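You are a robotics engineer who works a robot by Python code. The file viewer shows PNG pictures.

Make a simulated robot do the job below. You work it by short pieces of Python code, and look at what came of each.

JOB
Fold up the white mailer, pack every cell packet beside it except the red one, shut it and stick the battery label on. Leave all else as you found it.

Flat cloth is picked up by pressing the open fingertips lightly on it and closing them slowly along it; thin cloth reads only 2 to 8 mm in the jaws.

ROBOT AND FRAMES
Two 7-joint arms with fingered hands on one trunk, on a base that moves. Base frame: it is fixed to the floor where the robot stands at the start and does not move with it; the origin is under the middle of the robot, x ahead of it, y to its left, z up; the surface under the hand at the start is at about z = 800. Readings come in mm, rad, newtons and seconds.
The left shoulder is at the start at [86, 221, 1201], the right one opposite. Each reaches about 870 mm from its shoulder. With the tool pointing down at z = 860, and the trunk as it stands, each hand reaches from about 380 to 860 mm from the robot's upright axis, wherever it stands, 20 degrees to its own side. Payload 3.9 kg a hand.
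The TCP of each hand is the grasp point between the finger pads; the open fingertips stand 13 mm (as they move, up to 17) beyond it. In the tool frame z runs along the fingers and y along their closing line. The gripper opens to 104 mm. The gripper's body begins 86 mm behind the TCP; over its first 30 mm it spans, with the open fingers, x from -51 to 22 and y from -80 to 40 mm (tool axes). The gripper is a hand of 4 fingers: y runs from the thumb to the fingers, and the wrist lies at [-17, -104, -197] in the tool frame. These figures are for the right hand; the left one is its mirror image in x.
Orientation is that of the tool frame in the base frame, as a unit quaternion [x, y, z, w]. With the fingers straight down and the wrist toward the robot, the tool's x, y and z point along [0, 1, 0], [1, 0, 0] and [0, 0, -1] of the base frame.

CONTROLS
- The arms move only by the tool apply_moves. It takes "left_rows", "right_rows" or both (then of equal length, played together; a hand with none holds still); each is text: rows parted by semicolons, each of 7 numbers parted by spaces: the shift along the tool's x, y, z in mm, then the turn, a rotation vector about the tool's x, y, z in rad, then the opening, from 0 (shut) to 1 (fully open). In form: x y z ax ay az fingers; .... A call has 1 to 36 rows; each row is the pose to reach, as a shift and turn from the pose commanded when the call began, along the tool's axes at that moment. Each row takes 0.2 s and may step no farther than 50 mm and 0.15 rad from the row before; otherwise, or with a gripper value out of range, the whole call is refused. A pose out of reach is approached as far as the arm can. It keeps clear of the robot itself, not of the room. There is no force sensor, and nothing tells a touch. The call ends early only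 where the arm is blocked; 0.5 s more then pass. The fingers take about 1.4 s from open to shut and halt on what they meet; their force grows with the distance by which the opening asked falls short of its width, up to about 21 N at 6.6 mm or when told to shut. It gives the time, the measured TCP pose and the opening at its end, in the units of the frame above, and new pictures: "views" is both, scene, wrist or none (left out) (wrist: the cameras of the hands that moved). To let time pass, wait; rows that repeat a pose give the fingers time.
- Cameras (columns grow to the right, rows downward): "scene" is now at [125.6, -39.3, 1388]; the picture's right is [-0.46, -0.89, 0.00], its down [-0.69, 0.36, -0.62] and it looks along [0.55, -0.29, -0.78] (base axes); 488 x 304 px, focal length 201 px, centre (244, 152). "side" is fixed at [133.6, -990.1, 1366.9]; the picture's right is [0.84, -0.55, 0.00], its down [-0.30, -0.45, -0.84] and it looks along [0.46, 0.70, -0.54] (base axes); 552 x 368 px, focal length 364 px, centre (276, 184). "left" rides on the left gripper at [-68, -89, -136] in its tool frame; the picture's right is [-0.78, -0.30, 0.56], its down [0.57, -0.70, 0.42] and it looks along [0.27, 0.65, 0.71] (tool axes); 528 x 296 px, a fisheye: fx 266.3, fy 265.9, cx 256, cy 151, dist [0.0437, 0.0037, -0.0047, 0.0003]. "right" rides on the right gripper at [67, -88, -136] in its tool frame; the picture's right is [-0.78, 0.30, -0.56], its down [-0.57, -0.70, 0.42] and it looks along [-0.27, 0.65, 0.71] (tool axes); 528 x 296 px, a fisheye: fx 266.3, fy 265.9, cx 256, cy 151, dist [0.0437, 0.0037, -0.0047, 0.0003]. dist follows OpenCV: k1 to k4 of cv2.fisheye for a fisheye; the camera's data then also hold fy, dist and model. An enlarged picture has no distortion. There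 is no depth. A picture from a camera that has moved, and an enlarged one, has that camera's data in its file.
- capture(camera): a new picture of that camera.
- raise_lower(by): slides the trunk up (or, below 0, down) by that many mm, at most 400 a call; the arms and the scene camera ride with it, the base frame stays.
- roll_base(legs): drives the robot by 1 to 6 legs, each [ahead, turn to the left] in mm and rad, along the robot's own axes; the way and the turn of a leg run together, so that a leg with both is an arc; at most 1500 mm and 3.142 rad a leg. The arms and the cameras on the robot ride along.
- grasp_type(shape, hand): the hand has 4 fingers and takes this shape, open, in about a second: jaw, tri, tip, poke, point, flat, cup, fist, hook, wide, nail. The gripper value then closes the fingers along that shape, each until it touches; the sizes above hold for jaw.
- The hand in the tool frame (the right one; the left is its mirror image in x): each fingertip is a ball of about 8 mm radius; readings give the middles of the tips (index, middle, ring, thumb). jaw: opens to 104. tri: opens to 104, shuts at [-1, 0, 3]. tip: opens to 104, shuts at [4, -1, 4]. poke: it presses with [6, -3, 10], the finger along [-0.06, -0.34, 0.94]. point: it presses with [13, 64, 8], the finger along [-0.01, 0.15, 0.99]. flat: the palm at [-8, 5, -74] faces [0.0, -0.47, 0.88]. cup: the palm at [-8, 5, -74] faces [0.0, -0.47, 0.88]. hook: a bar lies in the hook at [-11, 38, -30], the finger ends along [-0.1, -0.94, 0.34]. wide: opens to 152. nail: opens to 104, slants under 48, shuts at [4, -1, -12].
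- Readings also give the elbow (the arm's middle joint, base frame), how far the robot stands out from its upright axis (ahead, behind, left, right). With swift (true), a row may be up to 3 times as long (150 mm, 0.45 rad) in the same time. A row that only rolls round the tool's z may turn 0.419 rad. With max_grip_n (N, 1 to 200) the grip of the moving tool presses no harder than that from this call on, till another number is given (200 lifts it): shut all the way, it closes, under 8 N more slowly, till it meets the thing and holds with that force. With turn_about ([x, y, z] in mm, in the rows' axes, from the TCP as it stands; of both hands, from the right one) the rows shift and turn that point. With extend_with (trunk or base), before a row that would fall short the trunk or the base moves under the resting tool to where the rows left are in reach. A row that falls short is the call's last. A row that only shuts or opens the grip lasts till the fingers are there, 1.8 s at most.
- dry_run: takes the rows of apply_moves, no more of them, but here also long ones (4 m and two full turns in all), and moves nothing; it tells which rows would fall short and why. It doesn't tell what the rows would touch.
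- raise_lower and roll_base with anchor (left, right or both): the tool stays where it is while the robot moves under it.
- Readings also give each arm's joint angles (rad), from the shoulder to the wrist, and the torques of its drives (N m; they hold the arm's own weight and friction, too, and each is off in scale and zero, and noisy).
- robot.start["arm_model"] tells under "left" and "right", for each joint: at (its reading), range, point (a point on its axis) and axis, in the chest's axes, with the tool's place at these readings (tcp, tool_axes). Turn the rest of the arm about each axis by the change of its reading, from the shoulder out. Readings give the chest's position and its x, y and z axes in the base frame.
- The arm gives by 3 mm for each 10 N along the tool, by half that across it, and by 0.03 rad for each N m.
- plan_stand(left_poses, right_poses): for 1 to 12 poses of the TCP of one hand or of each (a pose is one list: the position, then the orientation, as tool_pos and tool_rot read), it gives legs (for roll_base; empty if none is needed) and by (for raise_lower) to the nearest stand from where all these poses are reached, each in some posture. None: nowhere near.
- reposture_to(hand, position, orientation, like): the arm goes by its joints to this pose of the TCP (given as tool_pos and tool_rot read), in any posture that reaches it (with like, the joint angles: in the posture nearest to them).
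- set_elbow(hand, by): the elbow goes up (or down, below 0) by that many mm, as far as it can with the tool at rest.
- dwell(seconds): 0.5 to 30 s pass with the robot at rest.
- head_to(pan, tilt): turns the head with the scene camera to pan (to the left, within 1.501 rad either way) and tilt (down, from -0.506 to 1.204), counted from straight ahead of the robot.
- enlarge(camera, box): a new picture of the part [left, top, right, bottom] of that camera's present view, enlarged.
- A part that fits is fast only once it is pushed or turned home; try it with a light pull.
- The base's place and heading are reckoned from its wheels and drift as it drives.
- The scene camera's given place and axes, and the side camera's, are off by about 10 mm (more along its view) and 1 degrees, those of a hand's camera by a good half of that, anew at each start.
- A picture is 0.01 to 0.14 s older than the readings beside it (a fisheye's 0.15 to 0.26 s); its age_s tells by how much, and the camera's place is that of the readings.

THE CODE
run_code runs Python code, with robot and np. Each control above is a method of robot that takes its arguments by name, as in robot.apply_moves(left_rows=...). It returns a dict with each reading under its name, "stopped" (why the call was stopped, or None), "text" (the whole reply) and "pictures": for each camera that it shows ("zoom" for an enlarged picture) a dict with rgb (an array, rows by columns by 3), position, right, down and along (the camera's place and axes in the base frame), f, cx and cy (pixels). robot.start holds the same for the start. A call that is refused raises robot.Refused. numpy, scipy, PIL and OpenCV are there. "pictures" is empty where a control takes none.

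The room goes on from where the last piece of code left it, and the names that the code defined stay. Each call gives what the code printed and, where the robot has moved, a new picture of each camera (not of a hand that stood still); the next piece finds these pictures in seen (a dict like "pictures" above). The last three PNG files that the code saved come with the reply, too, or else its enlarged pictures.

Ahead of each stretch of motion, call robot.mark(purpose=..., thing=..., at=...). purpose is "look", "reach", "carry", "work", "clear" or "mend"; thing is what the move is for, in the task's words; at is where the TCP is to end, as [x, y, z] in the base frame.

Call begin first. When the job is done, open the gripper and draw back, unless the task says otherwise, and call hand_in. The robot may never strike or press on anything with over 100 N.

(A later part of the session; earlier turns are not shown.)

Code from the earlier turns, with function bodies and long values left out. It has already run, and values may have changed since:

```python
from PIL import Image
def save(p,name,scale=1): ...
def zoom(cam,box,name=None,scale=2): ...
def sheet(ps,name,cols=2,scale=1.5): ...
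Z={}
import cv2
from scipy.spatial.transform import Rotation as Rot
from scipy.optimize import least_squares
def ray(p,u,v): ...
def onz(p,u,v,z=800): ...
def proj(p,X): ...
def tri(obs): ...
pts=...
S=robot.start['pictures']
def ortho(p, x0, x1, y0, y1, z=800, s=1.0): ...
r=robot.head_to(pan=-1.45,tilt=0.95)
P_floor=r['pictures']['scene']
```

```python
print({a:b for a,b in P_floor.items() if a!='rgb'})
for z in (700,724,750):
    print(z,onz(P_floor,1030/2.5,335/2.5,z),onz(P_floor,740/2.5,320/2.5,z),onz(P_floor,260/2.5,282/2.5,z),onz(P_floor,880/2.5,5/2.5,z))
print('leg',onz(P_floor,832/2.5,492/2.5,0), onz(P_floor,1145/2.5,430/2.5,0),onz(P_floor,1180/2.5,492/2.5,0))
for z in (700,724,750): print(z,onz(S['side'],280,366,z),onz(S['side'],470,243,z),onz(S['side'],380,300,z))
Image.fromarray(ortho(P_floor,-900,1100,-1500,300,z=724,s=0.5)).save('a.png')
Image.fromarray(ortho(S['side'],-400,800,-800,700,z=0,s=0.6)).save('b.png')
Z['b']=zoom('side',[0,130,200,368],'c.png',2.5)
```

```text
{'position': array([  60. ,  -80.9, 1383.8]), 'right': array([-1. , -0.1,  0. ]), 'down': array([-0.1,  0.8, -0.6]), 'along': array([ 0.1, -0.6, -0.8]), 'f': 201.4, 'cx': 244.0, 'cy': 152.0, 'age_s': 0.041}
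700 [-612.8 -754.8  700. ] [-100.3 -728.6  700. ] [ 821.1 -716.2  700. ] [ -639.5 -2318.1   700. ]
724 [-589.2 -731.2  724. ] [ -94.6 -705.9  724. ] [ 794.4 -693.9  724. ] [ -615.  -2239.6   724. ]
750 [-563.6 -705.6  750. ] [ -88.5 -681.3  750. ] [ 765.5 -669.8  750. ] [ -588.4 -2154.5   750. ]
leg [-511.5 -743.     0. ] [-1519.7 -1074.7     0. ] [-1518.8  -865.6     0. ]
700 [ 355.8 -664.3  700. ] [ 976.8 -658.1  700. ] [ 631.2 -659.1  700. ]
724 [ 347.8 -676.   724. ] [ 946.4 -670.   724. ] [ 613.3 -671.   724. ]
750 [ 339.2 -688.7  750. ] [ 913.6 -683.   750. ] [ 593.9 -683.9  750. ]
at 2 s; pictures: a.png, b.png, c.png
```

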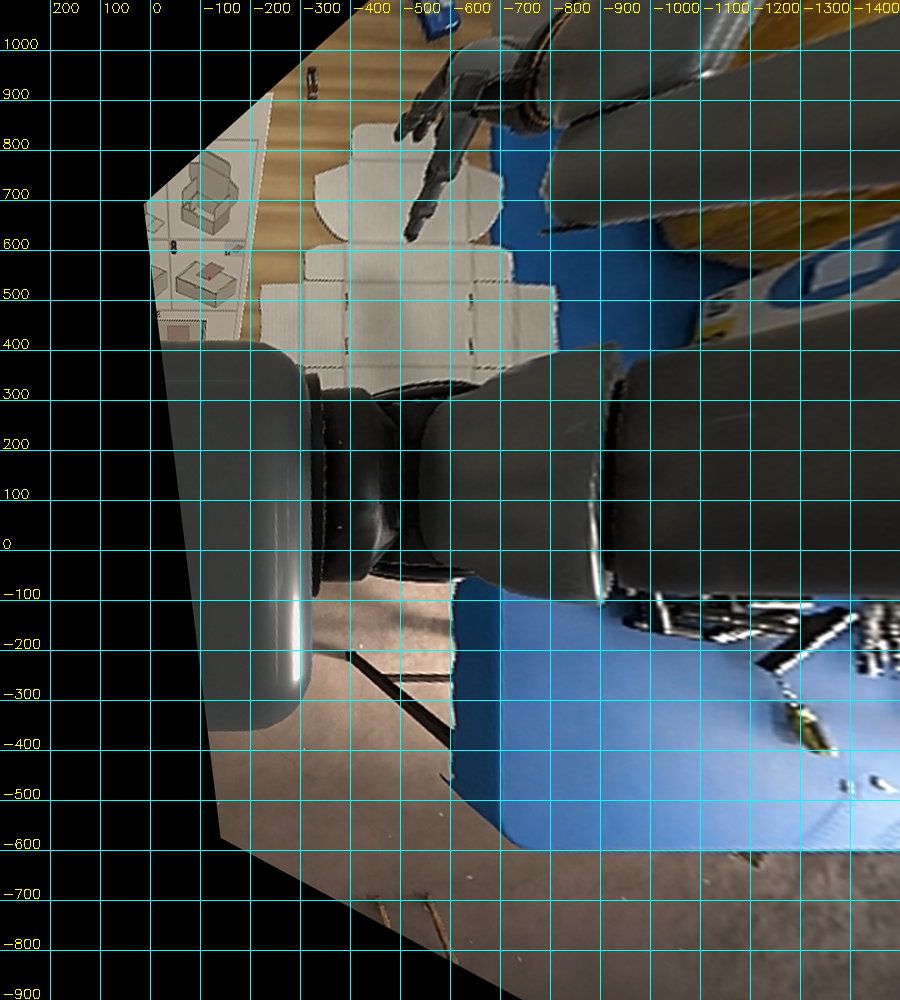

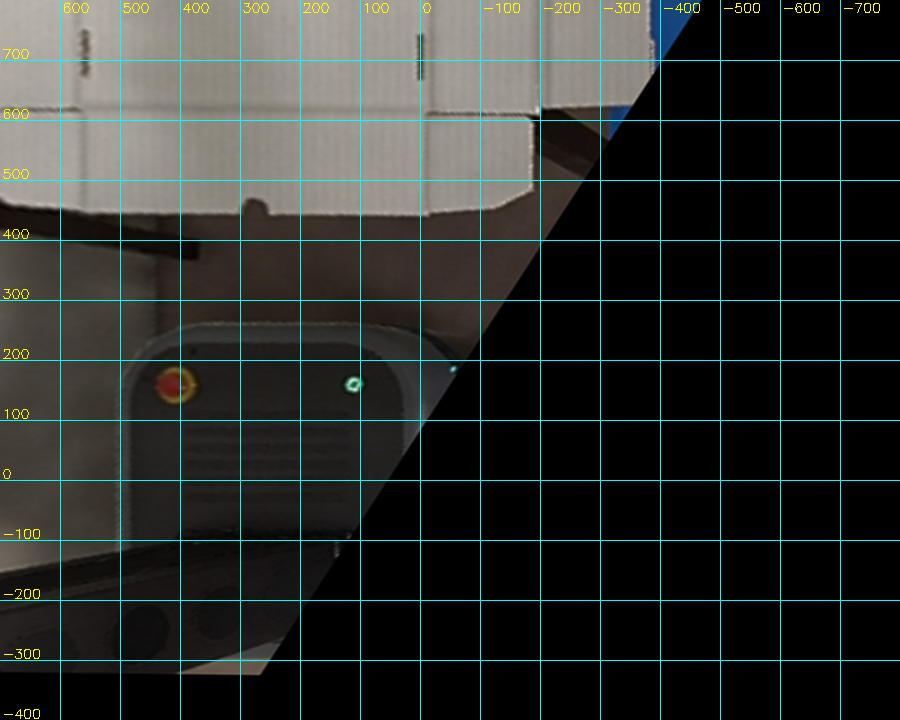

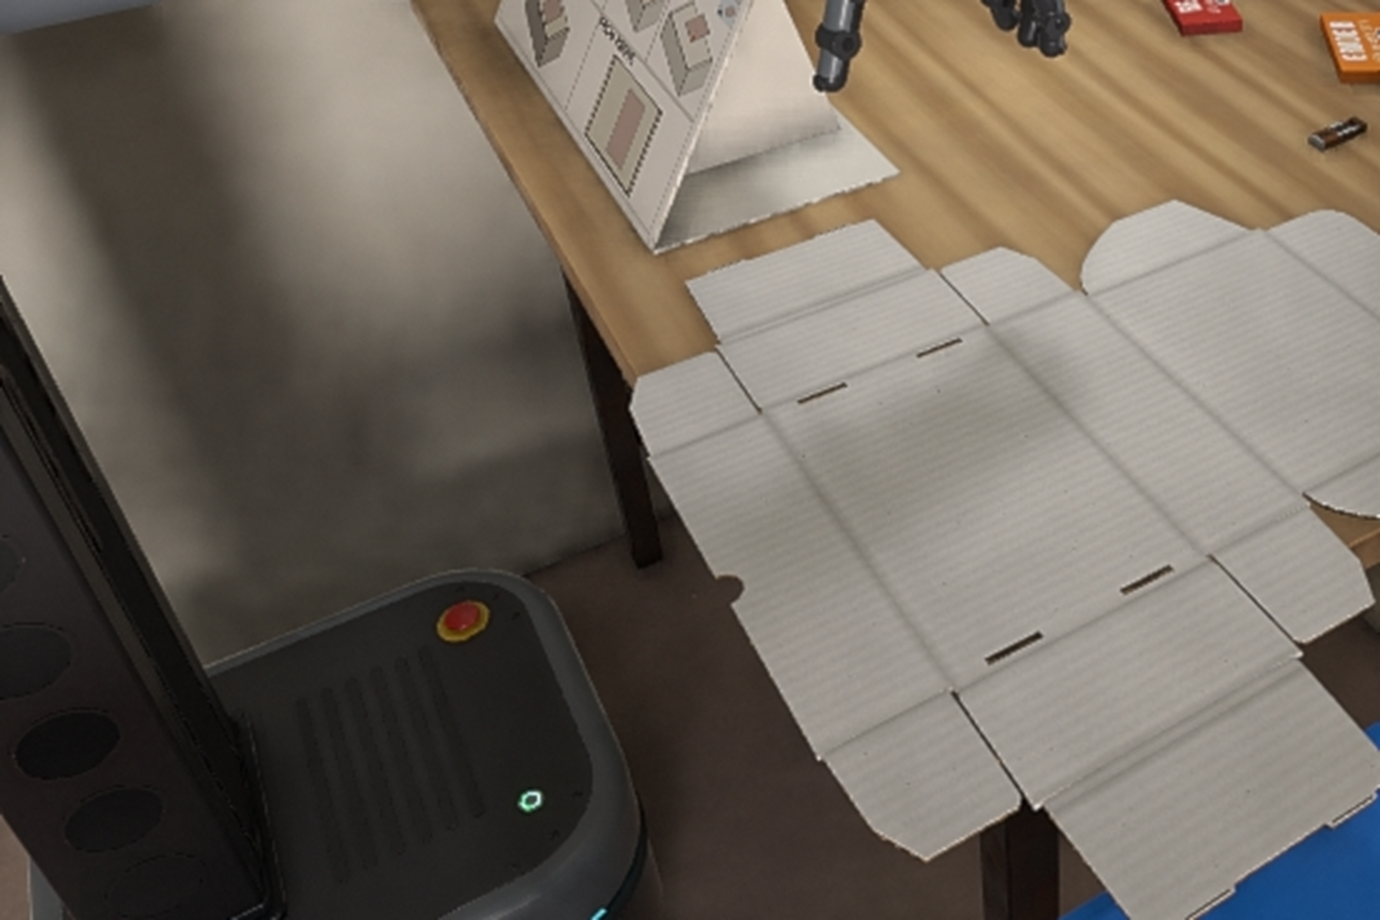

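```python
Z['side_rh']=zoom('side',[165,45,315,165],'a.png',2.2)
Z['side_lh']=zoom('side',[130,0,280,100],'b.png',2.2)
Z['floor_rh']=zoom('scene',[30,30,190,160],'c.png',2.5)
```

```text
at 2 s; pictures: a.png, b.png, c.png
```

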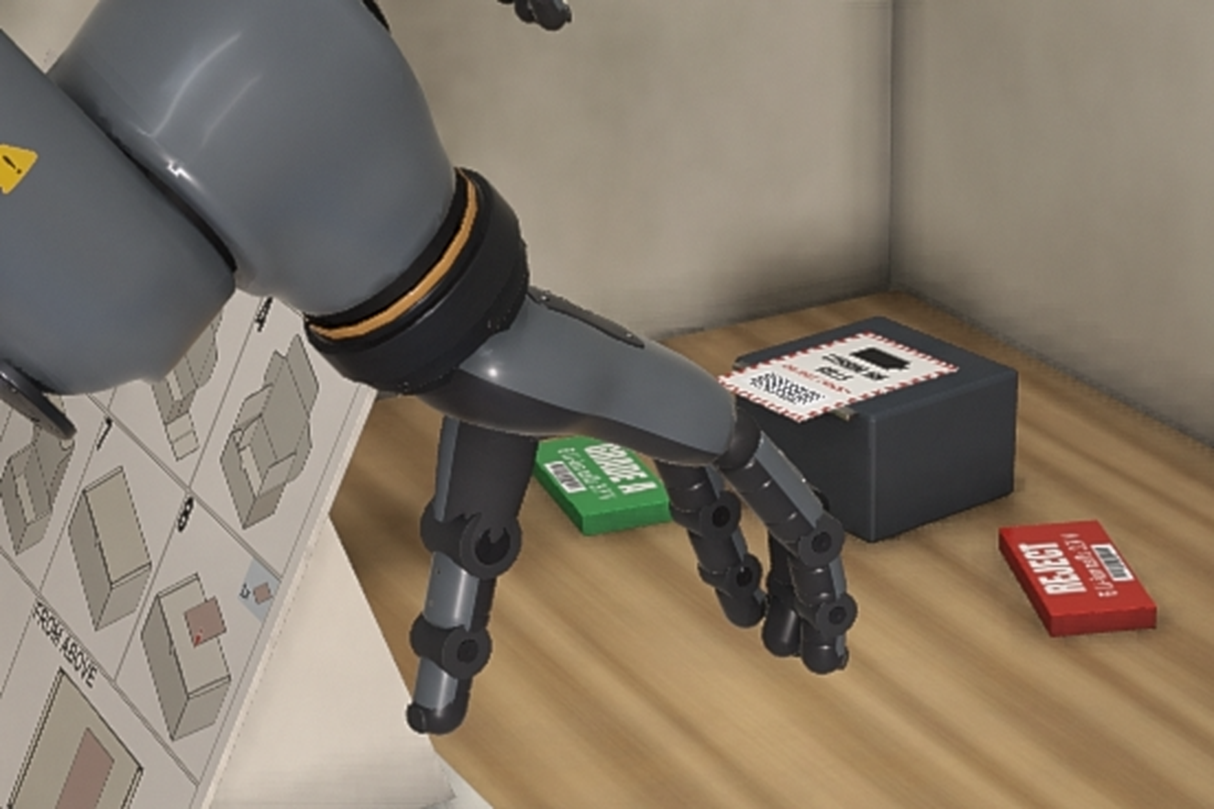

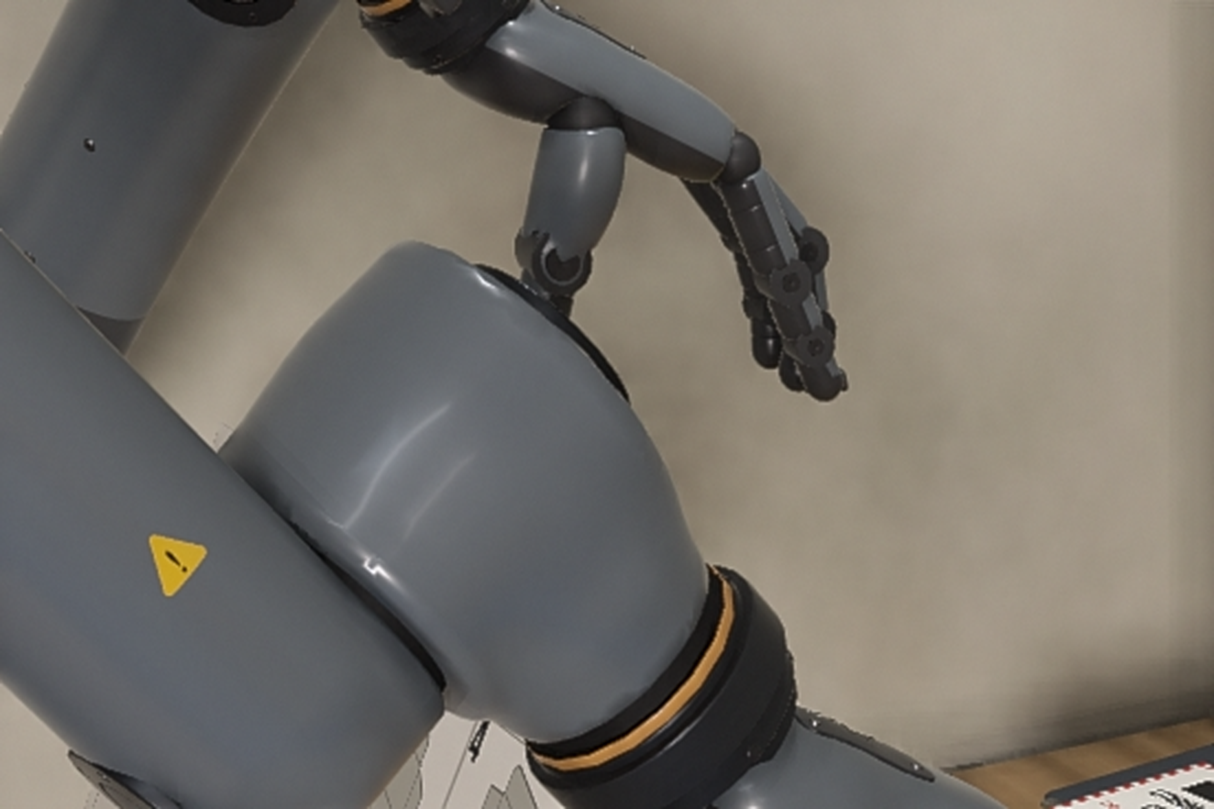

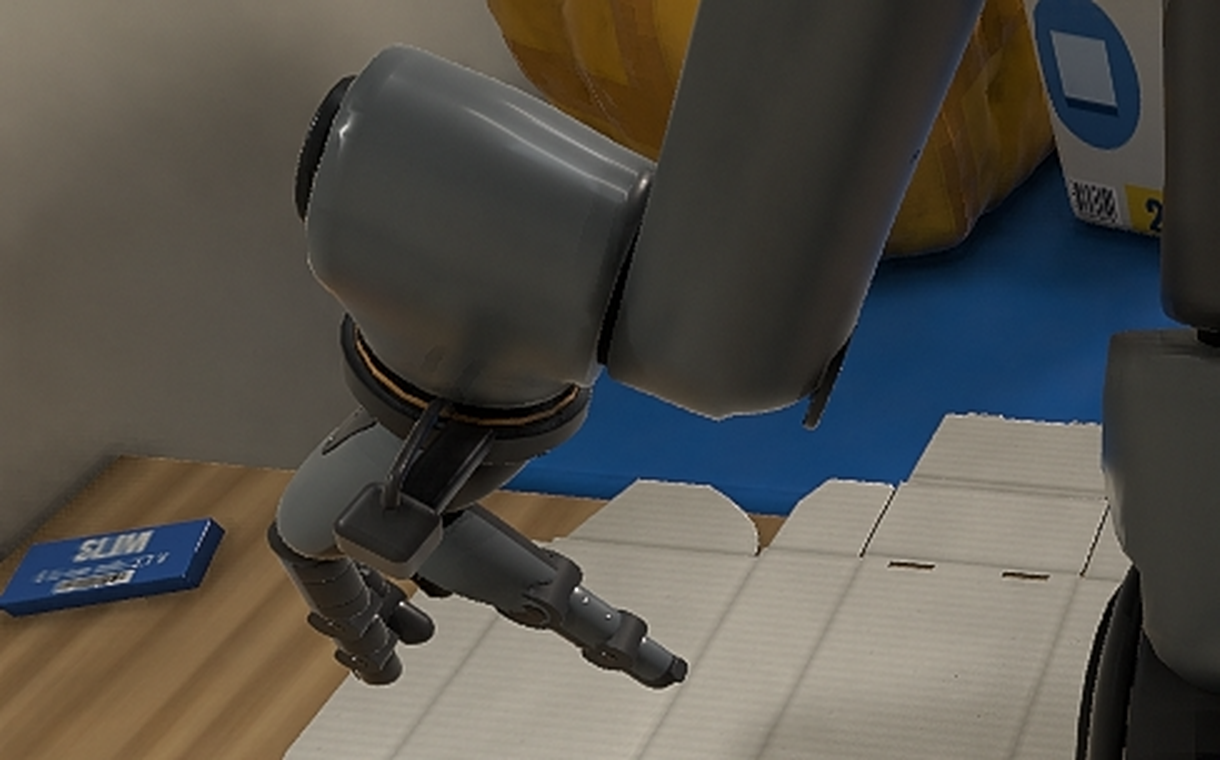

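```python
Z['r0']=zoom('right',[10,60,350,296],'a.png',2.5)
Z['l0']=zoom('left',[220,10,528,260],'b.png',2.5)
Z['floor_blank']=zoom('scene',[0,85,210,240],'c.png',2.8)
for k in ('r0','l0'): print({a:(b if a!='rgb' else b.shape) for a,b in Z[k].items()})
```

```text
{'position': array([ 365.3, -290.6, 1137.5]), 'right': array([ 0.3, -0.8,  0.6]), 'down': array([-0.7, -0.6, -0.4]), 'along': array([ 0.6, -0.3, -0.7]), 'f': 289.2, 'cx': 411.2, 'cy': 212.3, 'age_s': 0.185, 'rgb': (528, 528, 3)}
{'position': array([ 512.5,    8. , 1232.1]), 'right': array([-0.3, -0.8, -0.6]), 'down': array([-0.7,  0.6, -0.4]), 'along': array([ 0.6,  0.3, -0.7]), 'f': 281.8, 'cx': 41.5, 'cy': 298.2, 'age_s': 0.207, 'rgb': (528, 528, 3)}
at 2 s; pictures: a.png, b.png, c.png
```

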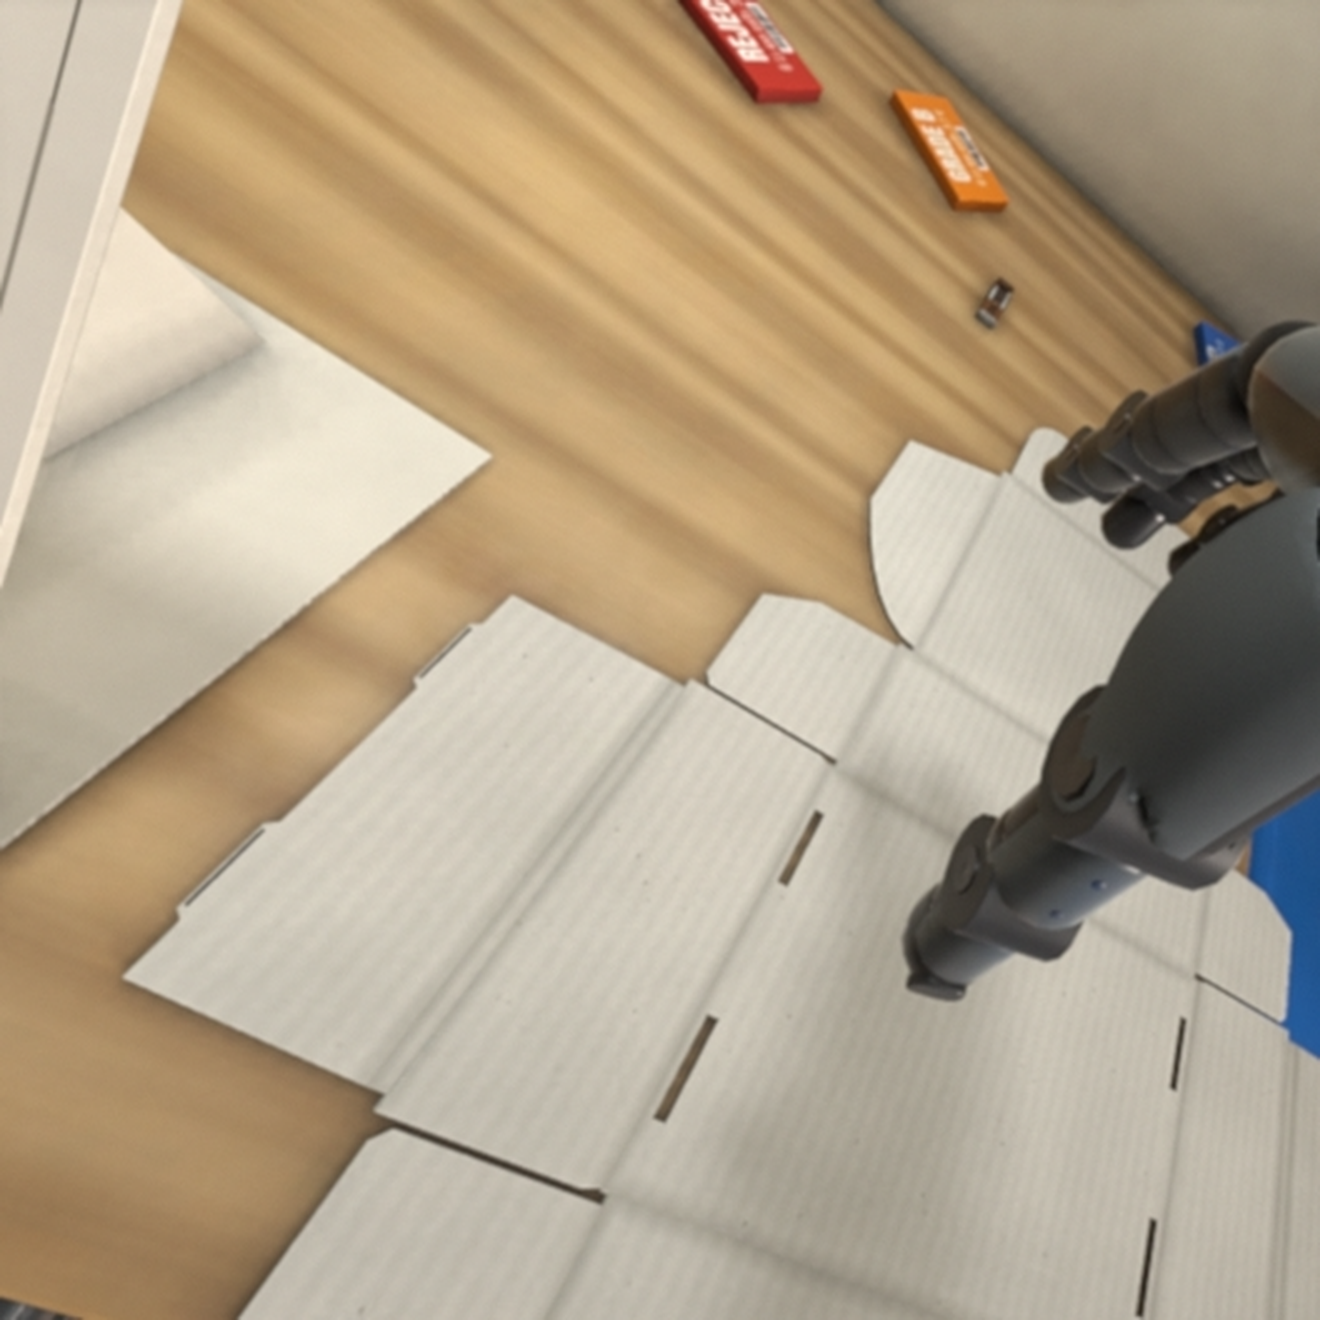

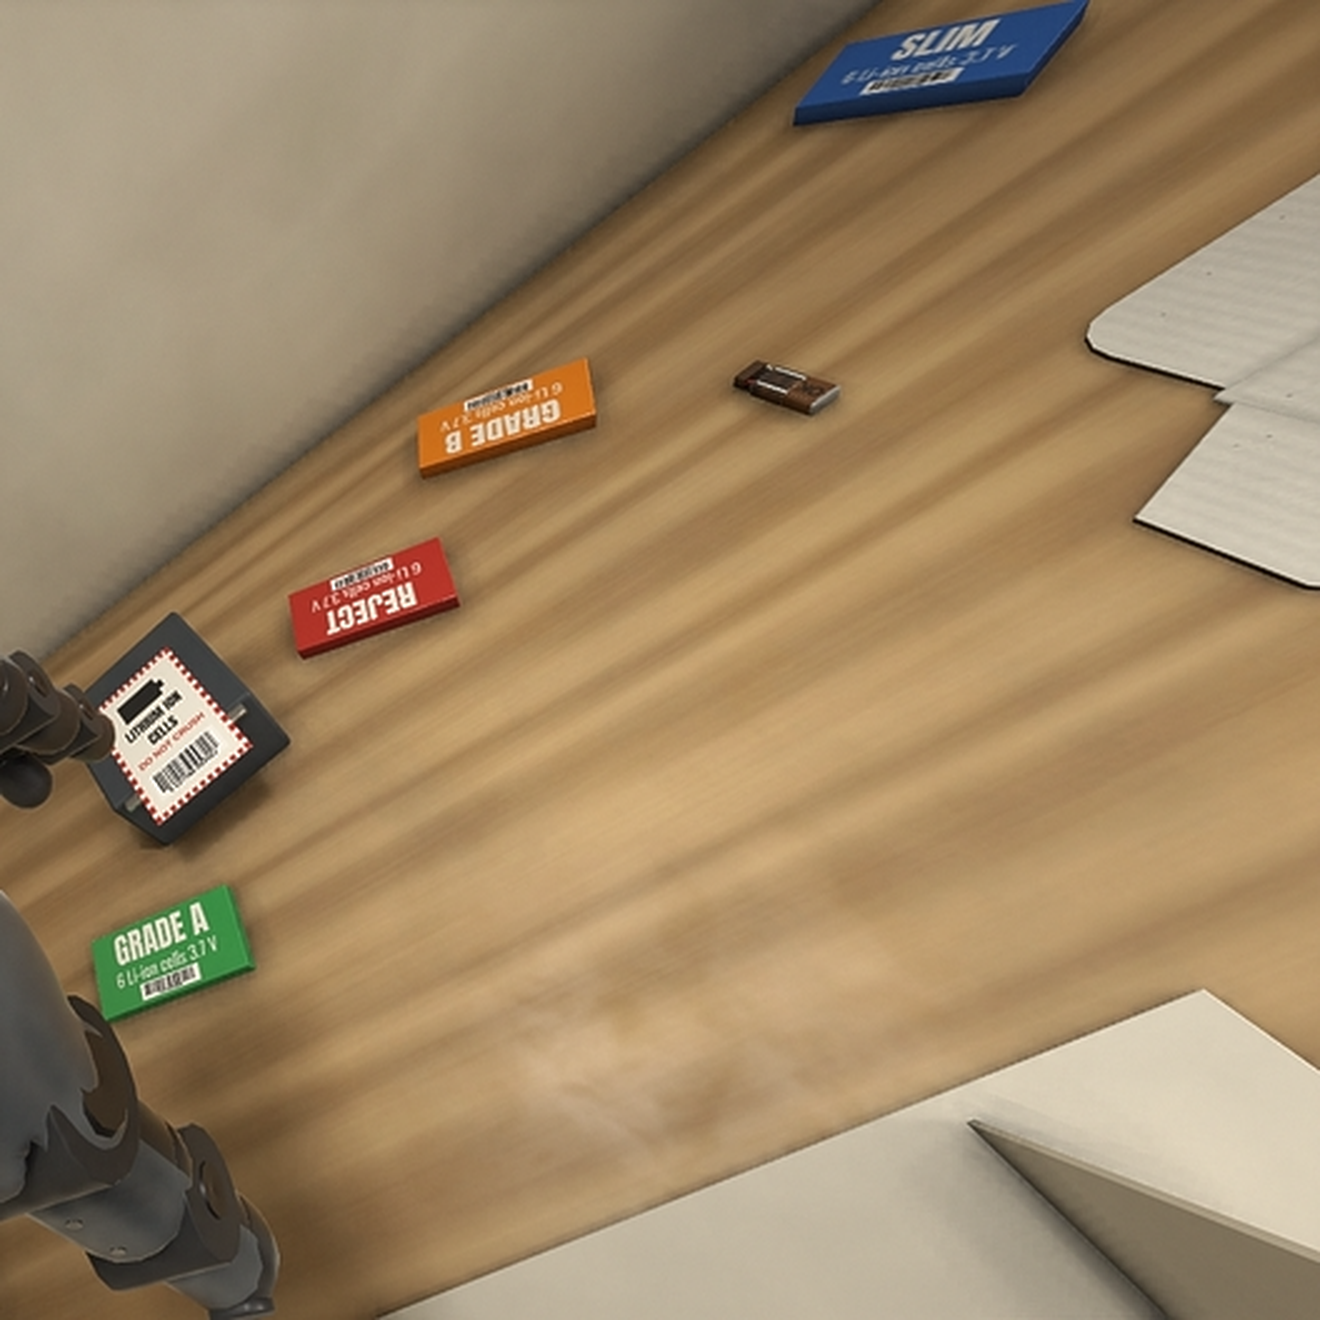

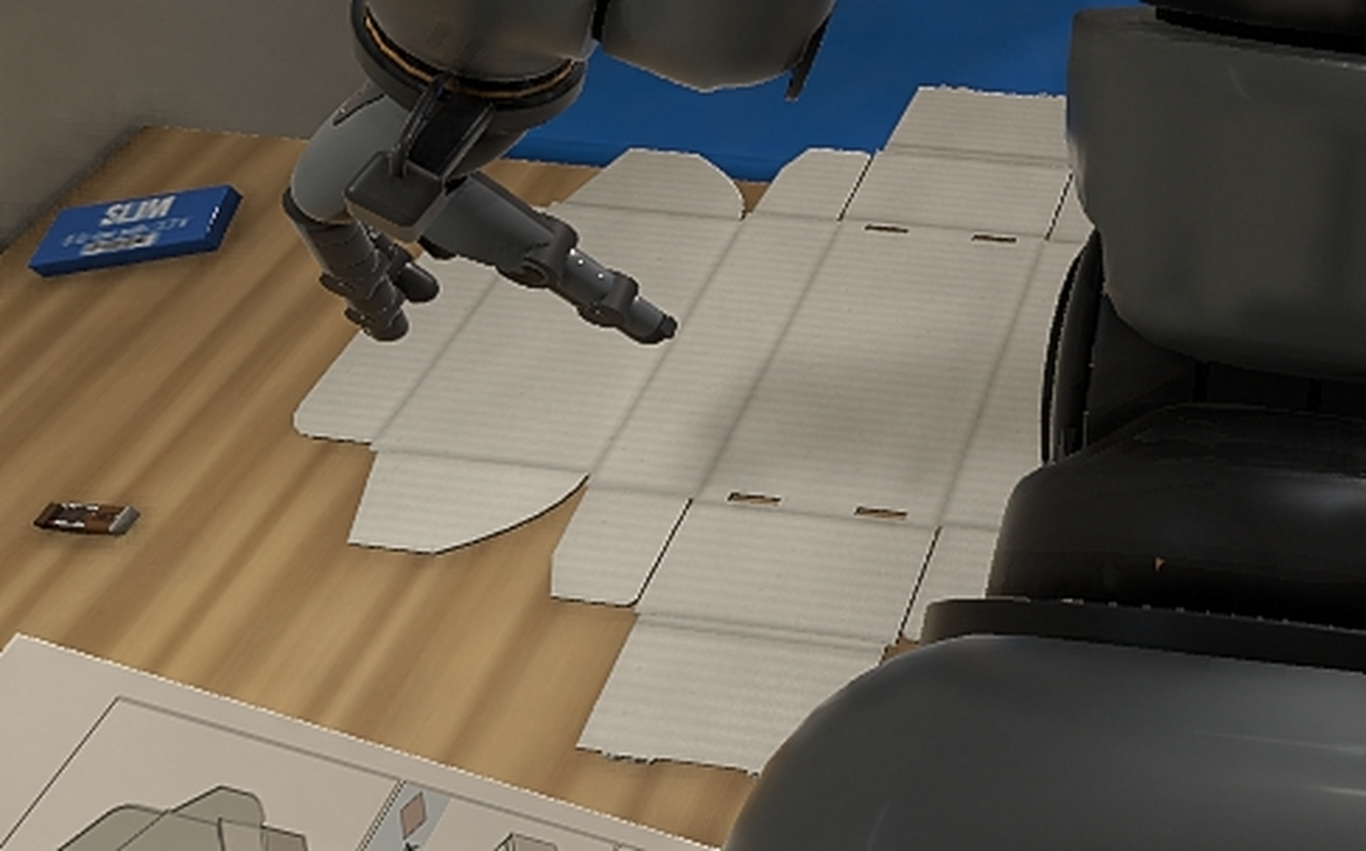

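```python
def fakezoom(p,box):
    H,W=p['rgb'].shape[:2]; s=min(W/(box[2]-box[0]),H/(box[3]-box[1]))
    q={k:v for k,v in p.items()}; q['f']=p['f']*s
    q['cx']=W/2+(p['cx']-(box[0]+box[2])/2)*s; q['cy']=H/2+(p['cy']-(box[1]+box[3])/2)*s
    return q
def corr(p,e):
    q=dict(p); R=np.stack([p['right'],p['down'],p['along']],1)
    U,_,Vt=np.linalg.svd(R);R=U@Vt
    R2=R@Rot.from_rotvec(e[3:]).as_matrix()
    q['position']=np.array(p['position'])+R@e[:3]; q['right'],q['down'],q['along']=R2.T
    return q
OBS=[] # cam, pic, name, u, v, sigma(px)
def add(cam,p,sc,d,off=(0,0),sig=1.5):
    for k,(u,v) in d.items(): OBS.append((cam,p,k,(u-off[0])/sc,(v-off[1])/sc,sig/sc*(2.5 if k.startswith('tip') else 1)))
add('side',Z['side_blank'],2.5,{k:v[0] for k,v in pts.items()})
add('scene',Z['scene_blank'],2.5,{k:v[1] for k,v in pts.items()})
add('side',Z['side_blank'],2.5,{'cardB':(431,43),'cardF':(143,138)})
add('side',fakezoom(S['side'],[215,80,335,160]),1.5,{'labFL':(440,99),'labFR':(531,136),'labNR':(366,189),'redNL':(573,298),'redFL':(672,291),'redFR':(733,385),'redNR':(628,392),'grNR':(147,288)})
add('side',fakezoom(S['side'],[320,125,470,225]),1.5,{'orNL':(946,46),'orFL':(1037,46),'orFR':(1071,128),'orNR':(977,130),'blFL':(1456,249),'blFR':(1565,279),'blNR':(1501,378),'blNL':(1385,345)},(828,0))
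add('scene',fakezoom(S['scene'],[85,90,185,160]),1.5,{'labFL':(182,738),'labFR':(316,690),'labNR':(371,799),'labNL':(231,856),'redFL':(493,695),'redFR':(660,686),'redNR':(655,740),'redNL':(479,751)},(0,552))
add('scene',fakezoom(S['scene'],[170,60,270,125]),1.5,{'orFL':(944,787),'orFR':(1105,794),'orNR':(1091,846),'orNL':(924,838),'blFR':(1377,639),'blNR':(1482,693),'blNL':(1435,722),'blFL':(1325,668)},(828,552))
add('left',Z['l0'],2.5,{'orFL':(417,417),'orFR':(587,359),'orNR':(596,418),'orNL':(421,470),'redFL':(288,596),'redFR':(438,538),'redNR':(459,597),'redNL':(301,651),'grFL':(92,941),'grFR':(226,884),'grNR':(254,965),'grNL':(108,1019),'labFR':(168,647),'labNR':(252,743),'labNL':(160,825),'blFR':(846,42),'blNL':(1027,79),'blFL':(794,108),'dustL':(1134,519),'lidL':(1214,400),'cardB':(1203,990),'tipL0':(92,735),'tipL1':(27,781)})
add('right',Z['r0'],2.5,{'baseFL':(604,1197),'baseBL':(836,762),'baseBR':(1196,977),'innerL_F':(123,977),'innerL_B':(513,595),'dustL':(910,440),'lidL':(1003,473),'earBL':(763,593),'slotLF0':(660,1120),'slotLF1':(712,1017),'slotLB0':(784,883),'slotLB1':(819,812),'slotRF0':(1140,1316),'slotRF1':(1153,1220),'slotRB0':(1174,1089),'slotRB1':(1184,1018),'cardB':(493,457),'tipR0':(1066,480),'tipR1':(1125,523),'orNL':(897,93),'orFL':(945,96),'orFR':(1008,203),'orNR':(959,203),'redNR':(759,93),'redFR':(822,93)})
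add('scene',Z['floor_blank'],2.8,{'baseFL':(939,527),'baseBL':(692,498),'baseBR':(840,220),'baseFR':(1046,238),'innerL_B':(577,747),'dustL':(348,543),'lidL':(371,447),'earBL':(552,595),'slotLF0':(906,515),'slotLF1':(856,511),'slotLB0':(779,500),'slotLB1':(729,496),'slotRF0':(1016,239),'slotRF1':(973,237),'slotRB0':(908,230),'slotRB1':(865,228),'innerR_B':(919,87),'blFR':(61,209),'blNR':(232,185),'blNL':(207,237),'blFL':(28,265),'tipR3':(655,327),'tipR0':(388,323),'tipR1':(421,286),'cardTR':(17,633)})
add('scene',Z['scene_blank'],2.5,{'tipR3':(511,260),'tipR0':(348,120),'tipR1':(387,108),'tipR2':(423,90),'cardTR':(66,174),'cardF':(225,729)})
add('side',Z['side_rh'],2.2,{'tipR3':(443,710),'tipR0':(742,605),'tipR1':(782,635),'tipR2':(824,648)})
add('side',Z['side_lh'],2.2,{'tipL2':(766,350),'tipL1':(795,374),'tipL0':(822,380)})
def pose(r,h): return np.array(r[h+'_tool_pos'],float),Rot.from_quat(r[h+'_tool_rot']).as_matrix()
def tips(r,h):
    p,R=pose(r,h);return p+np.array(r[h+'_fingertips'])@R.T
KN={}
for h,c in (('left','L'),('right','R')):
    for i,t in enumerate(tips(robot.start,h)): KN['tip%s%d'%(c,i)]=t
cams=['side','scene','left','right']
names=sorted({o[2] for o in OBS if o[2] not in KN and sum(1 for q in OBS if q[2]==o[2])>1})
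X0=np.array([tri([(o[1],o[3],o[4]) for o in OBS if o[2]==n])[0] for n in names])
flat=[n for n in names if n[:4] in('base','slot','back','fron')]
def res(x):
    E={c:x[6*i:6*i+6] for i,c in enumerate(cams)};P=dict(zip(names,x[25:].reshape(-1,3)));P.update(KN)
    out=[];cache={}
    for c,p,n,u,v,s in OBS:
        if n not in P: continue
        if id(p) not in cache: cache[id(p)]=corr(p,E[c])
        out+=list((proj(cache[id(p)],P[n])[0]-[u,v])/s)
    for c in cams:
        k=1 if c in('side','scene') else .6
        out+=list(E[c][:3]/(np.array([7,7,12])*k))+list(E[c][3:]/(0.012*k))
    out+=[(P[n][2]-x[24])/0.4 for n in flat]
    return np.array(out)
sol=least_squares(res,np.r_[np.zeros(24),802,X0.ravel()],loss='soft_l1',x_scale='jac')
CE={c:sol.x[6*i:6*i+6] for i,c in enumerate(cams)};LM=dict(zip(names,sol.x[25:].reshape(-1,3)))
for c in cams: print(c,CE[c][:3],np.degrees(CE[c][3:]))
print('ztop',sol.x[24],'rms',np.sqrt(np.mean(sol.fun**2)))
for n in names: print(n,LM[n])
i=0
for c,p,n,u,v,s in OBS:
    if n in LM or n in KN:
        e=sol.fun[i:i+2];i+=2
        if np.abs(e).max()>2.2 or n.startswith('tip'): print(c,n,e)
```

```text
side [ 0.2  4.2 -1.6] [-0.7  0.   0.1]
scene [  9.  -11.2  -3.8] [0.3 0.3 0.2]
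left [-6.1 -8.1 11.2] [ 0.6 -0.  -0.3]
right [-1.   1.3  1.3] [ 0.1 -0.3 -0.1]
ztop 802.7528864338776 rms 0.6517801420347344
backTL [ 549.9 -376.7  802.6]
backTR [ 546.4 -599.6  802.9]
baseBL [ 479.4 -370.   802.7]
baseBR [ 477.5 -603.2  802.5]
baseFL [ 324.5 -368.7  802.6]
baseFR [ 322.9 -602.9  802.8]
blFL [1013.8 -487.1  811.1]
blFR [1031.8 -538.7  812.7]
blNL [ 909.9 -524.5  809.7]
blNR [ 928.6 -575.6  811.5]
cardB [ 517.  -176.8  803.5]
cardF [ 327.4 -174.1  801.2]
cardTR [ 480.4 -175.9 1061.9]
dustL [ 667.2 -318.5  802.8]
earBL [ 530.7 -300.3  802.2]
earBR [ 527.8 -673.4  803.1]
earFR [ 271.3 -671.4  802.1]
frontTL [ 255.8 -368.5  802.7]
frontTR [ 254.8 -601.3  802.8]
grNR [691.3 128.4 813.3]
innerL_B [ 472.5 -220.9  801.6]
innerL_F [ 333.  -220.3  803.3]
innerR_B [ 468.9 -751.3  802.2]
labFL [889.2 142.8 874.4]
labFR [897.4  66.3 874.9]
labNL [772.9 127.2 875.3]
labNR [783.7  52.4 874.7]
lidL [ 696.5 -381.8  800.8]
orFL [1001.7 -185.   811.1]
orFR [ 939.  -278.7  812.3]
orNL [ 951.4 -156.5  811.5]
orNR [ 892.7 -249.2  810.6]
redFL [927.2 -25.1 811.8]
redFR [ 886.1 -128.1  809.5]
redNL [875.1  -5.9 812.7]
redNR [ 834.1 -108.3  810.9]
slotLB0 [ 426.3 -374.2  802.9]
slotLB1 [ 457.3 -374.2  802.7]
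slotLF0 [ 346.3 -373.6  802.9]
slotLF1 [ 377.1 -373.4  802.7]
slotRB0 [ 424.8 -598.2  802.8]
slotRB1 [ 455.6 -598.2  802.7]
slotRF0 [ 344.7 -597.1  803. ]
slotRF1 [ 375.7 -597.6  802.7]
left tipL0 [-0.1  0.6]
left tipL1 [0.7 0.1]
right tipR0 [ 0.5 -1.2]
right tipR1 [0.7 0.3]
right orNL [-2.6 -1. ]
scene blNL [-0.3  2.4]
scene tipR3 [-2.2 -0.7]
scene tipR0 [-0.5  0.5]
scene tipR1 [-0.6 -0.1]
scene tipR3 [-0.6 -0.9]
scene tipR0 [0.1 0.4]
scene tipR1 [-0.2  0.2]
scene tipR2 [0.8 0.3]
side tipR3 [-1.4 -1.5]
side tipR0 [0.8 0.2]
side tipR1 [ 0.  -0.3]
side tipR2 [-1.4  1.4]
side tipL2 [1.6 0.7]
side tipL1 [ 0.6 -0.2]
side tipL0 [0.4 1.4]
at 2 s; pictures: none, as the robot has not moved
```

```python
def C(cam,p): return corr(p,CE[cam])
def ortho(p,x0,x1,y0,y1,z=800,s=1.0,grid=50):
    H=int((x1-x0)*s);W=int((y1-y0)*s)
    xs=x1-(np.arange(H)+.5)/s; ys=y1-(np.arange(W)+.5)/s
    XX,YY=np.meshgrid(xs,ys,indexing='ij')
    uv=proj(p,np.stack([XX.ravel(),YY.ravel(),np.full(XX.size,z)],1)).astype(np.float32)-0.5
    im=cv2.remap(np.asarray(p['rgb']).astype(np.uint8),uv[:,0].reshape(H,W),uv[:,1].reshape(H,W),cv2.INTER_CUBIC)
    for x in range(int(np.ceil(x0/grid))*grid,int(x1),grid):
        r=int((x1-x)*s);cv2.putText(im,str(x),(2,r-2),0,.45,(255,255,0),1)
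        for y in range(int(np.ceil(y0/grid))*grid,int(y1),grid):
            c=int((y1-y)*s);cv2.drawMarker(im,(c,r),(255,0,0),0,9,1)
    for y in range(int(np.ceil(y0/grid))*grid,int(y1),grid):
        c=int((y1-y)*s);cv2.putText(im,str(y),(c+2,12),0,.45,(255,255,0),1)
    return im
Z['sb2']=zoom('side',[150,170,410,368])
Image.fromarray(ortho(C('side',Z['sb2']),220,800,-780,-180,z=802.8,s=2)).save('a.png')
Image.fromarray(ortho(C('right',Z['r0']),290,520,-420,-190,z=802.8,s=5,grid=10)).save('b.png')
ps=C('side',S['side'])
print('table corners',onz(ps,105,125),onz(ps,493,195),onz(C('side',Z['b']),630/2.5,378/2.5),onz(C('side',Z['side_blank']),950/2.5,478/2.5),onz(C('side',Z['side_blank']),1378/2.5,255/2.5))
pb=C('scene',Z['scene_blank']);print(onz(pb,390/2.5,758/2.5),onz(pb,510/2.5,708/2.5),onz(pb,630/2.5,187/2.5))
print(onz(C('scene',S['scene']),48,235,800),onz(C('scene',S['scene']),97,291,800))
```

```text
table corners [284.4 396.9 800. ] [1054.6 -645.9  800. ] [ 270.4 -292.1  800. ] [ 543.9 -633.   800. ] [ 844.4 -640.   800. ]
[ 274.3 -241.8  800. ] [ 267.1 -312.6  800. ] [ 548.2 -637.1  800. ]
[542.9 362.8 800. ] [332.8 247.4 800. ]
at 2 s; pictures: a.png, b.png
```

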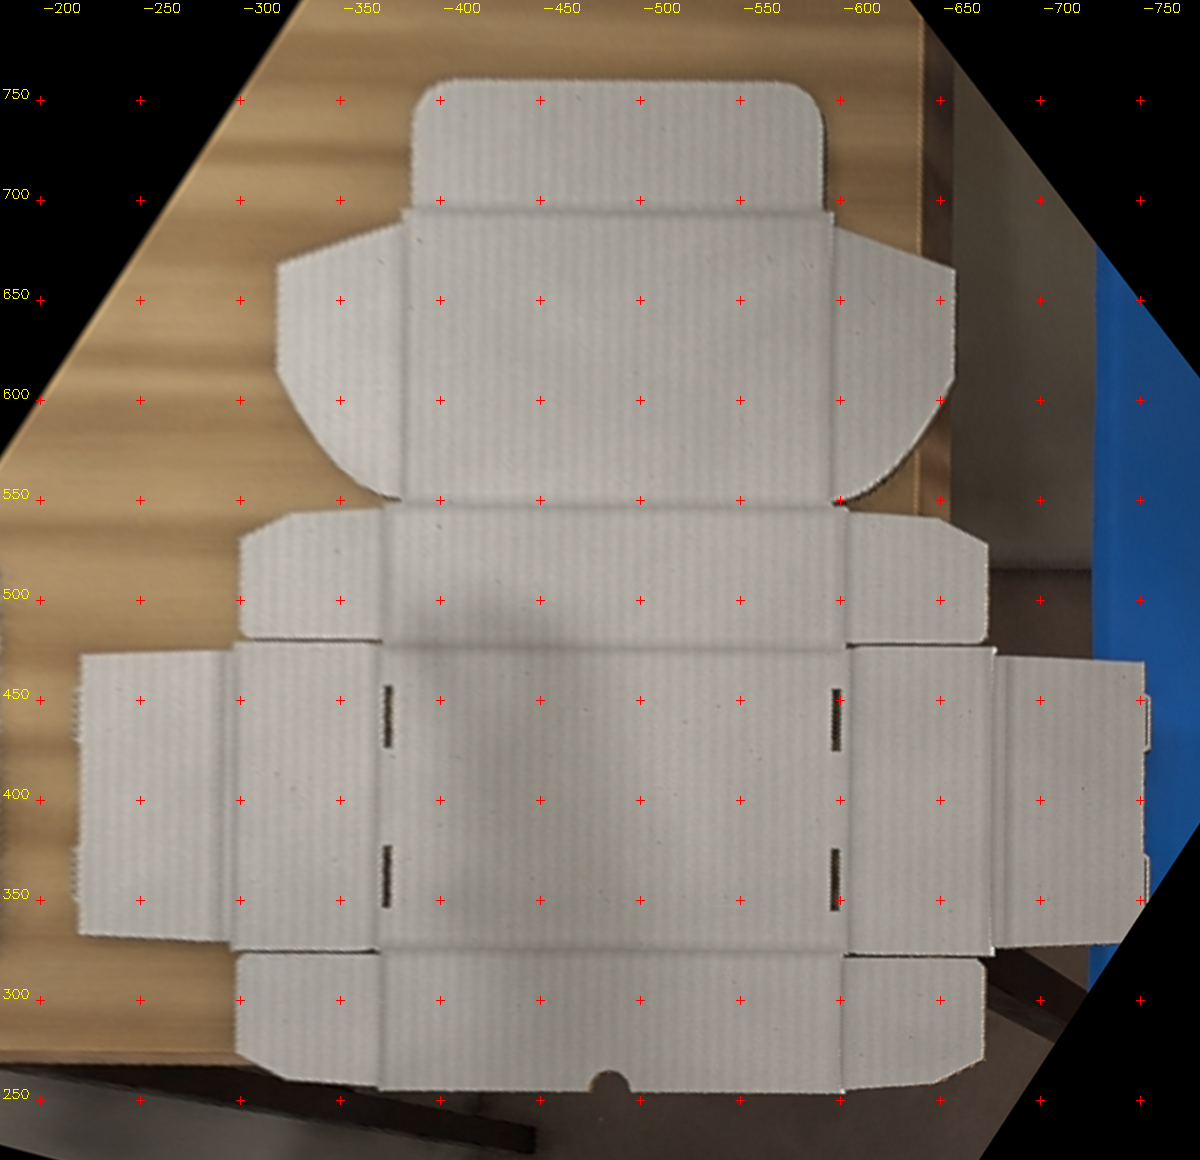

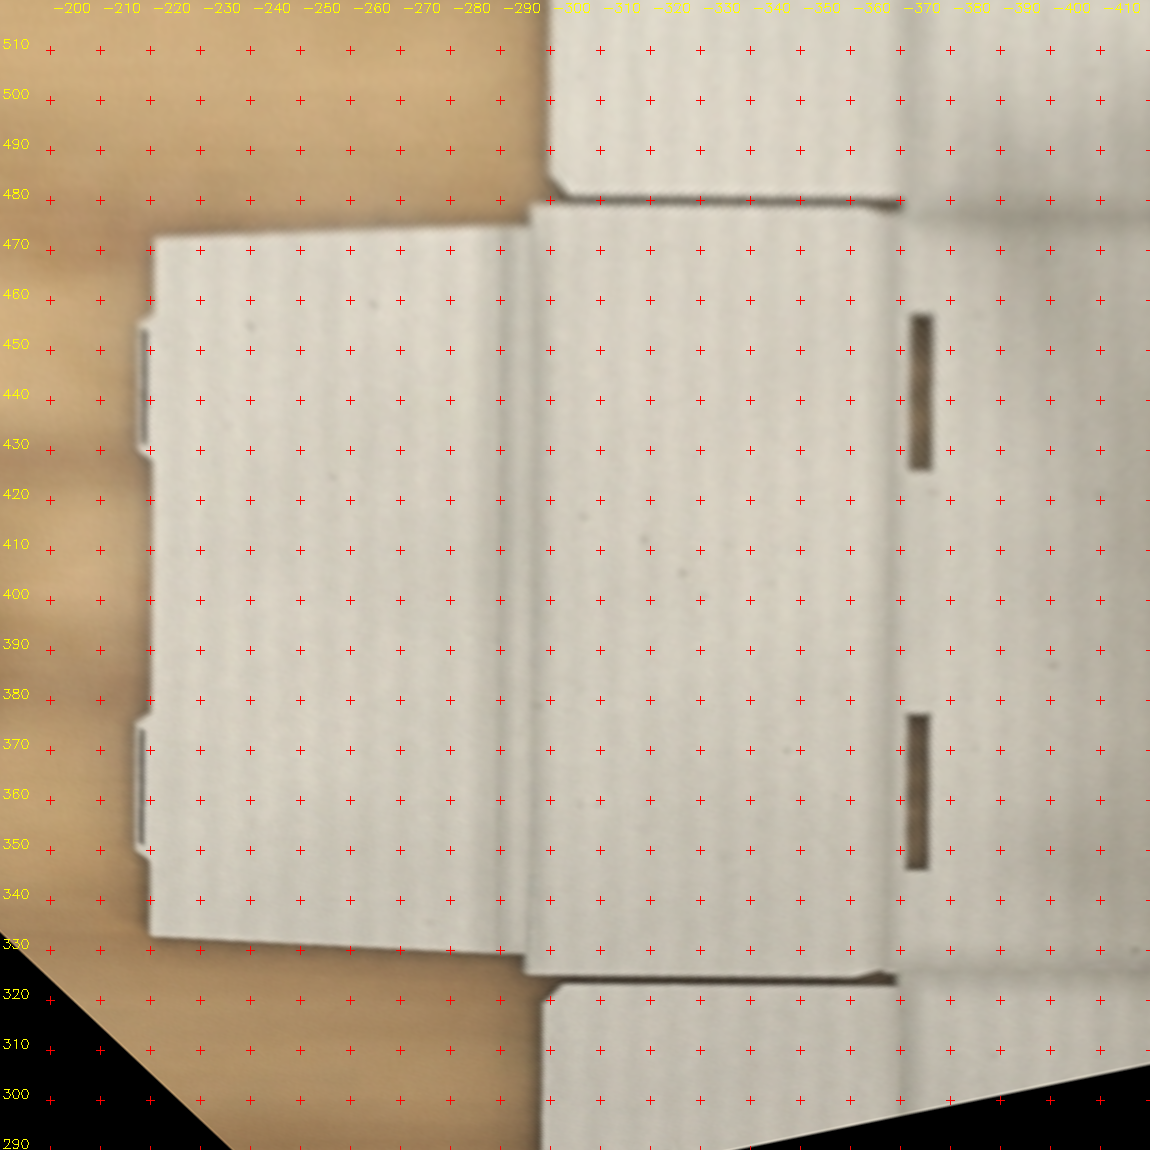

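```python
AM=robot.start['arm_model']
def rv(a,t):
    a=np.array(a,float);return Rot.from_rotvec(a/np.linalg.norm(a)*t).as_matrix()
def rodr(a,t):
    K=np.array([[0,-a[2],a[1]],[a[2],0,-a[0]],[-a[1],a[0],0]]);return np.eye(3)+np.sin(t)*K+(1-np.cos(t))*K@K
for h in AM:
    AM[h]['ax']=np.array(AM[h]['axis'])/np.linalg.norm(AM[h]['axis'],axis=1)[:,None];AM[h]['pt']=np.array(AM[h]['point'],float)
    AM[h]['R0']=Rot.from_matrix(np.array(AM[h]['tool_axes']).T).as_matrix();AM[h]['lo'],AM[h]['hi']=np.array(AM[h]['range']).T
def fk(h,q,chest=None):
    m=AM[h];R=np.eye(3);t=np.zeros(3)
    if chest is not None: t,R=chest
    P=[];A=[]
    for i in range(7):
        P.append(R@m['pt'][i]+t);A.append(R@m['ax'][i])
        Ri=rodr(m['ax'][i],q[i]-m['at'][i]);t=t+R@(m['pt'][i]-Ri@m['pt'][i]);R=R@Ri
    return R@np.array(m['tcp'])+t,R@m['R0'],np.array(P),np.array(A)
def chest_of(r): return np.array(r['chest position'],float),np.array(r['chest axes'],float).T
def ik(h,p,R,q0,chest,it=60,bias=0.0):
    m=AM[h];q=np.array(q0,float);mid=(m['lo']+m['hi'])/2;rg=(m['hi']-m['lo'])/2
    for k in range(it):
        pp,RR,P,A=fk(h,q,chest)
        e=np.r_[(p-pp)/300,Rot.from_matrix(R@RR.T).as_rotvec()]
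        if np.linalg.norm(e)<2e-4 and (bias==0 or k>15): break
        J=np.vstack([np.cross(A,pp-P).T/300,A.T])
        free=np.ones(7)
        for _ in range(3):
            Jf=J*free;Ji=Jf.T@np.linalg.inv(Jf@Jf.T+1e-3*np.eye(6));dq=Ji@e
            if bias and k<it-10: dq+=free*((np.eye(7)-Ji@Jf)@(-bias*((q-mid)/rg)**5))
            b=((q>=m['hi']-0.021)&(dq>0))|((q<=m['lo']+0.021)&(dq<0))
            if not b.any(): break
            free[b]=0
        dq*=min(1,0.3/max(1e-9,np.abs(dq).max()));q=np.clip(q+dq,m['lo']+.02,m['hi']-.02)
    pp,RR,P,A=fk(h,q,chest)
    return q,np.linalg.norm(p-pp)+200*Rot.from_matrix(R@RR.T).magnitude()
# hand skeletons (right hand, tool frame)
def mir(h,v): v=np.array(v,float).copy(); v[...,0]*=(-1 if h=='left' else 1); return v
pr,Rr=pose(robot.start,'right')
A_=C('side',Z['side_rh']);B_=C('scene',Z['floor_rh']);D_=C('scene',Z['scene_blank'])
def onplane_tool(p,u,v,xt,pp=pr,RR=Rr):
    o,d=ray(p,u,v);o=RR.T@(o-pp);d=RR.T@d;return o+d*(xt-o[0])/d[0]
for n,(u,v),xt in [('ringDIP',(835,614),-42),('ringPIP',(821,540),-42),('ringMCP',(735,445),-36),('idxDIP',(742,577),5),('idxPIP',(719,516),5),('thIP',(464,649),-9),('thMCP',(490,546),-11),('thbase',(495,430),0),('flange',(420,290),-17)]:
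    print(n,onplane_tool(A_,u/2.2,v/2.2,xt))
pl,Rl=pose(robot.start,'left');A2=C('side',Z['side_lh'])
for n,(u,v),xt in [('idxDIP',(815,346),-19),('idxPIP',(790,283),-19),('idxMCP',(738,155),-13),('thMCP',(560,266),-11),('thbase',(582,118),0)]:
    print('L',n,onplane_tool(A2,u/2.2,v/2.2,xt,pl,Rl))
def armcaps(h,q,chest):
    p,R,P,A=fk(h,q,chest)
    s=np.sign((P[5]-P[4])@A[5]);w=P[5];a6=A[5]*s
    el=P[3]+A[3]*((P[4]-P[3])@A[3])*0.5
    return [(P[1],el,55),(el,P[4],55),(P[4],w-a6*88,47),(w-a6*60,w+a6*15,48),(w,w+R@np.array([0,.6,.8])*70,42),(p+R@mir(h,[67,-92,-142]),p+R@mir(h,[40,-85,-150]),22)]
def drawcaps(im,p,caps,sc,col=(0,255,0)):
    for a,b,r in caps:
        for t in np.linspace(0,1,5):
            X=a+(b-a)*t;d=(X-p['position'])@p['along']
            if d>30:
                u=proj(p,X)[0]*sc;cv2.circle(im,(int(u[0]),int(u[1])),int(p['f']*sc*r/d),col,1,cv2.LINE_AA)
def big(p,sc): return cv2.resize(np.asarray(p['rgb']).astype(np.uint8),None,fx=sc,fy=sc,interpolation=cv2.INTER_CUBIC)
ch=chest_of(robot.start)
for nm,cam,p in (('a.png','side',S['side']),('b.png','scene',P_floor)):
    im=big(p,2.5)
    for h in ('left','right'): drawcaps(im,C(cam,p),armcaps(h,robot.start[h+'_joint angles'],ch),2.5)
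    Image.fromarray(im).save(nm)
```

```text
ringDIP [-42.   60.5 -15.9]
ringPIP [-42.   55.4 -42.6]
ringMCP [-36.   28.9 -77.8]
idxDIP [  5.   54.3 -11.7]
idxPIP [  5.   46.3 -35.4]
thIP [ -9.  -52.8 -20.8]
thMCP [-11.  -42.2 -53. ]
thbase [  0.  -32.4 -83.8]
flange [ -17.   -59.2 -136.1]
L idxDIP [-19.   52.8 -12.6]
L idxPIP [-19.   44.1 -35.9]
L idxMCP [-13.   29.7 -80.2]
L thMCP [-11.  -42.4 -49.6]
L thbase [  0.  -23.7 -95.2]
at 2 s; pictures: a.png, b.png
```

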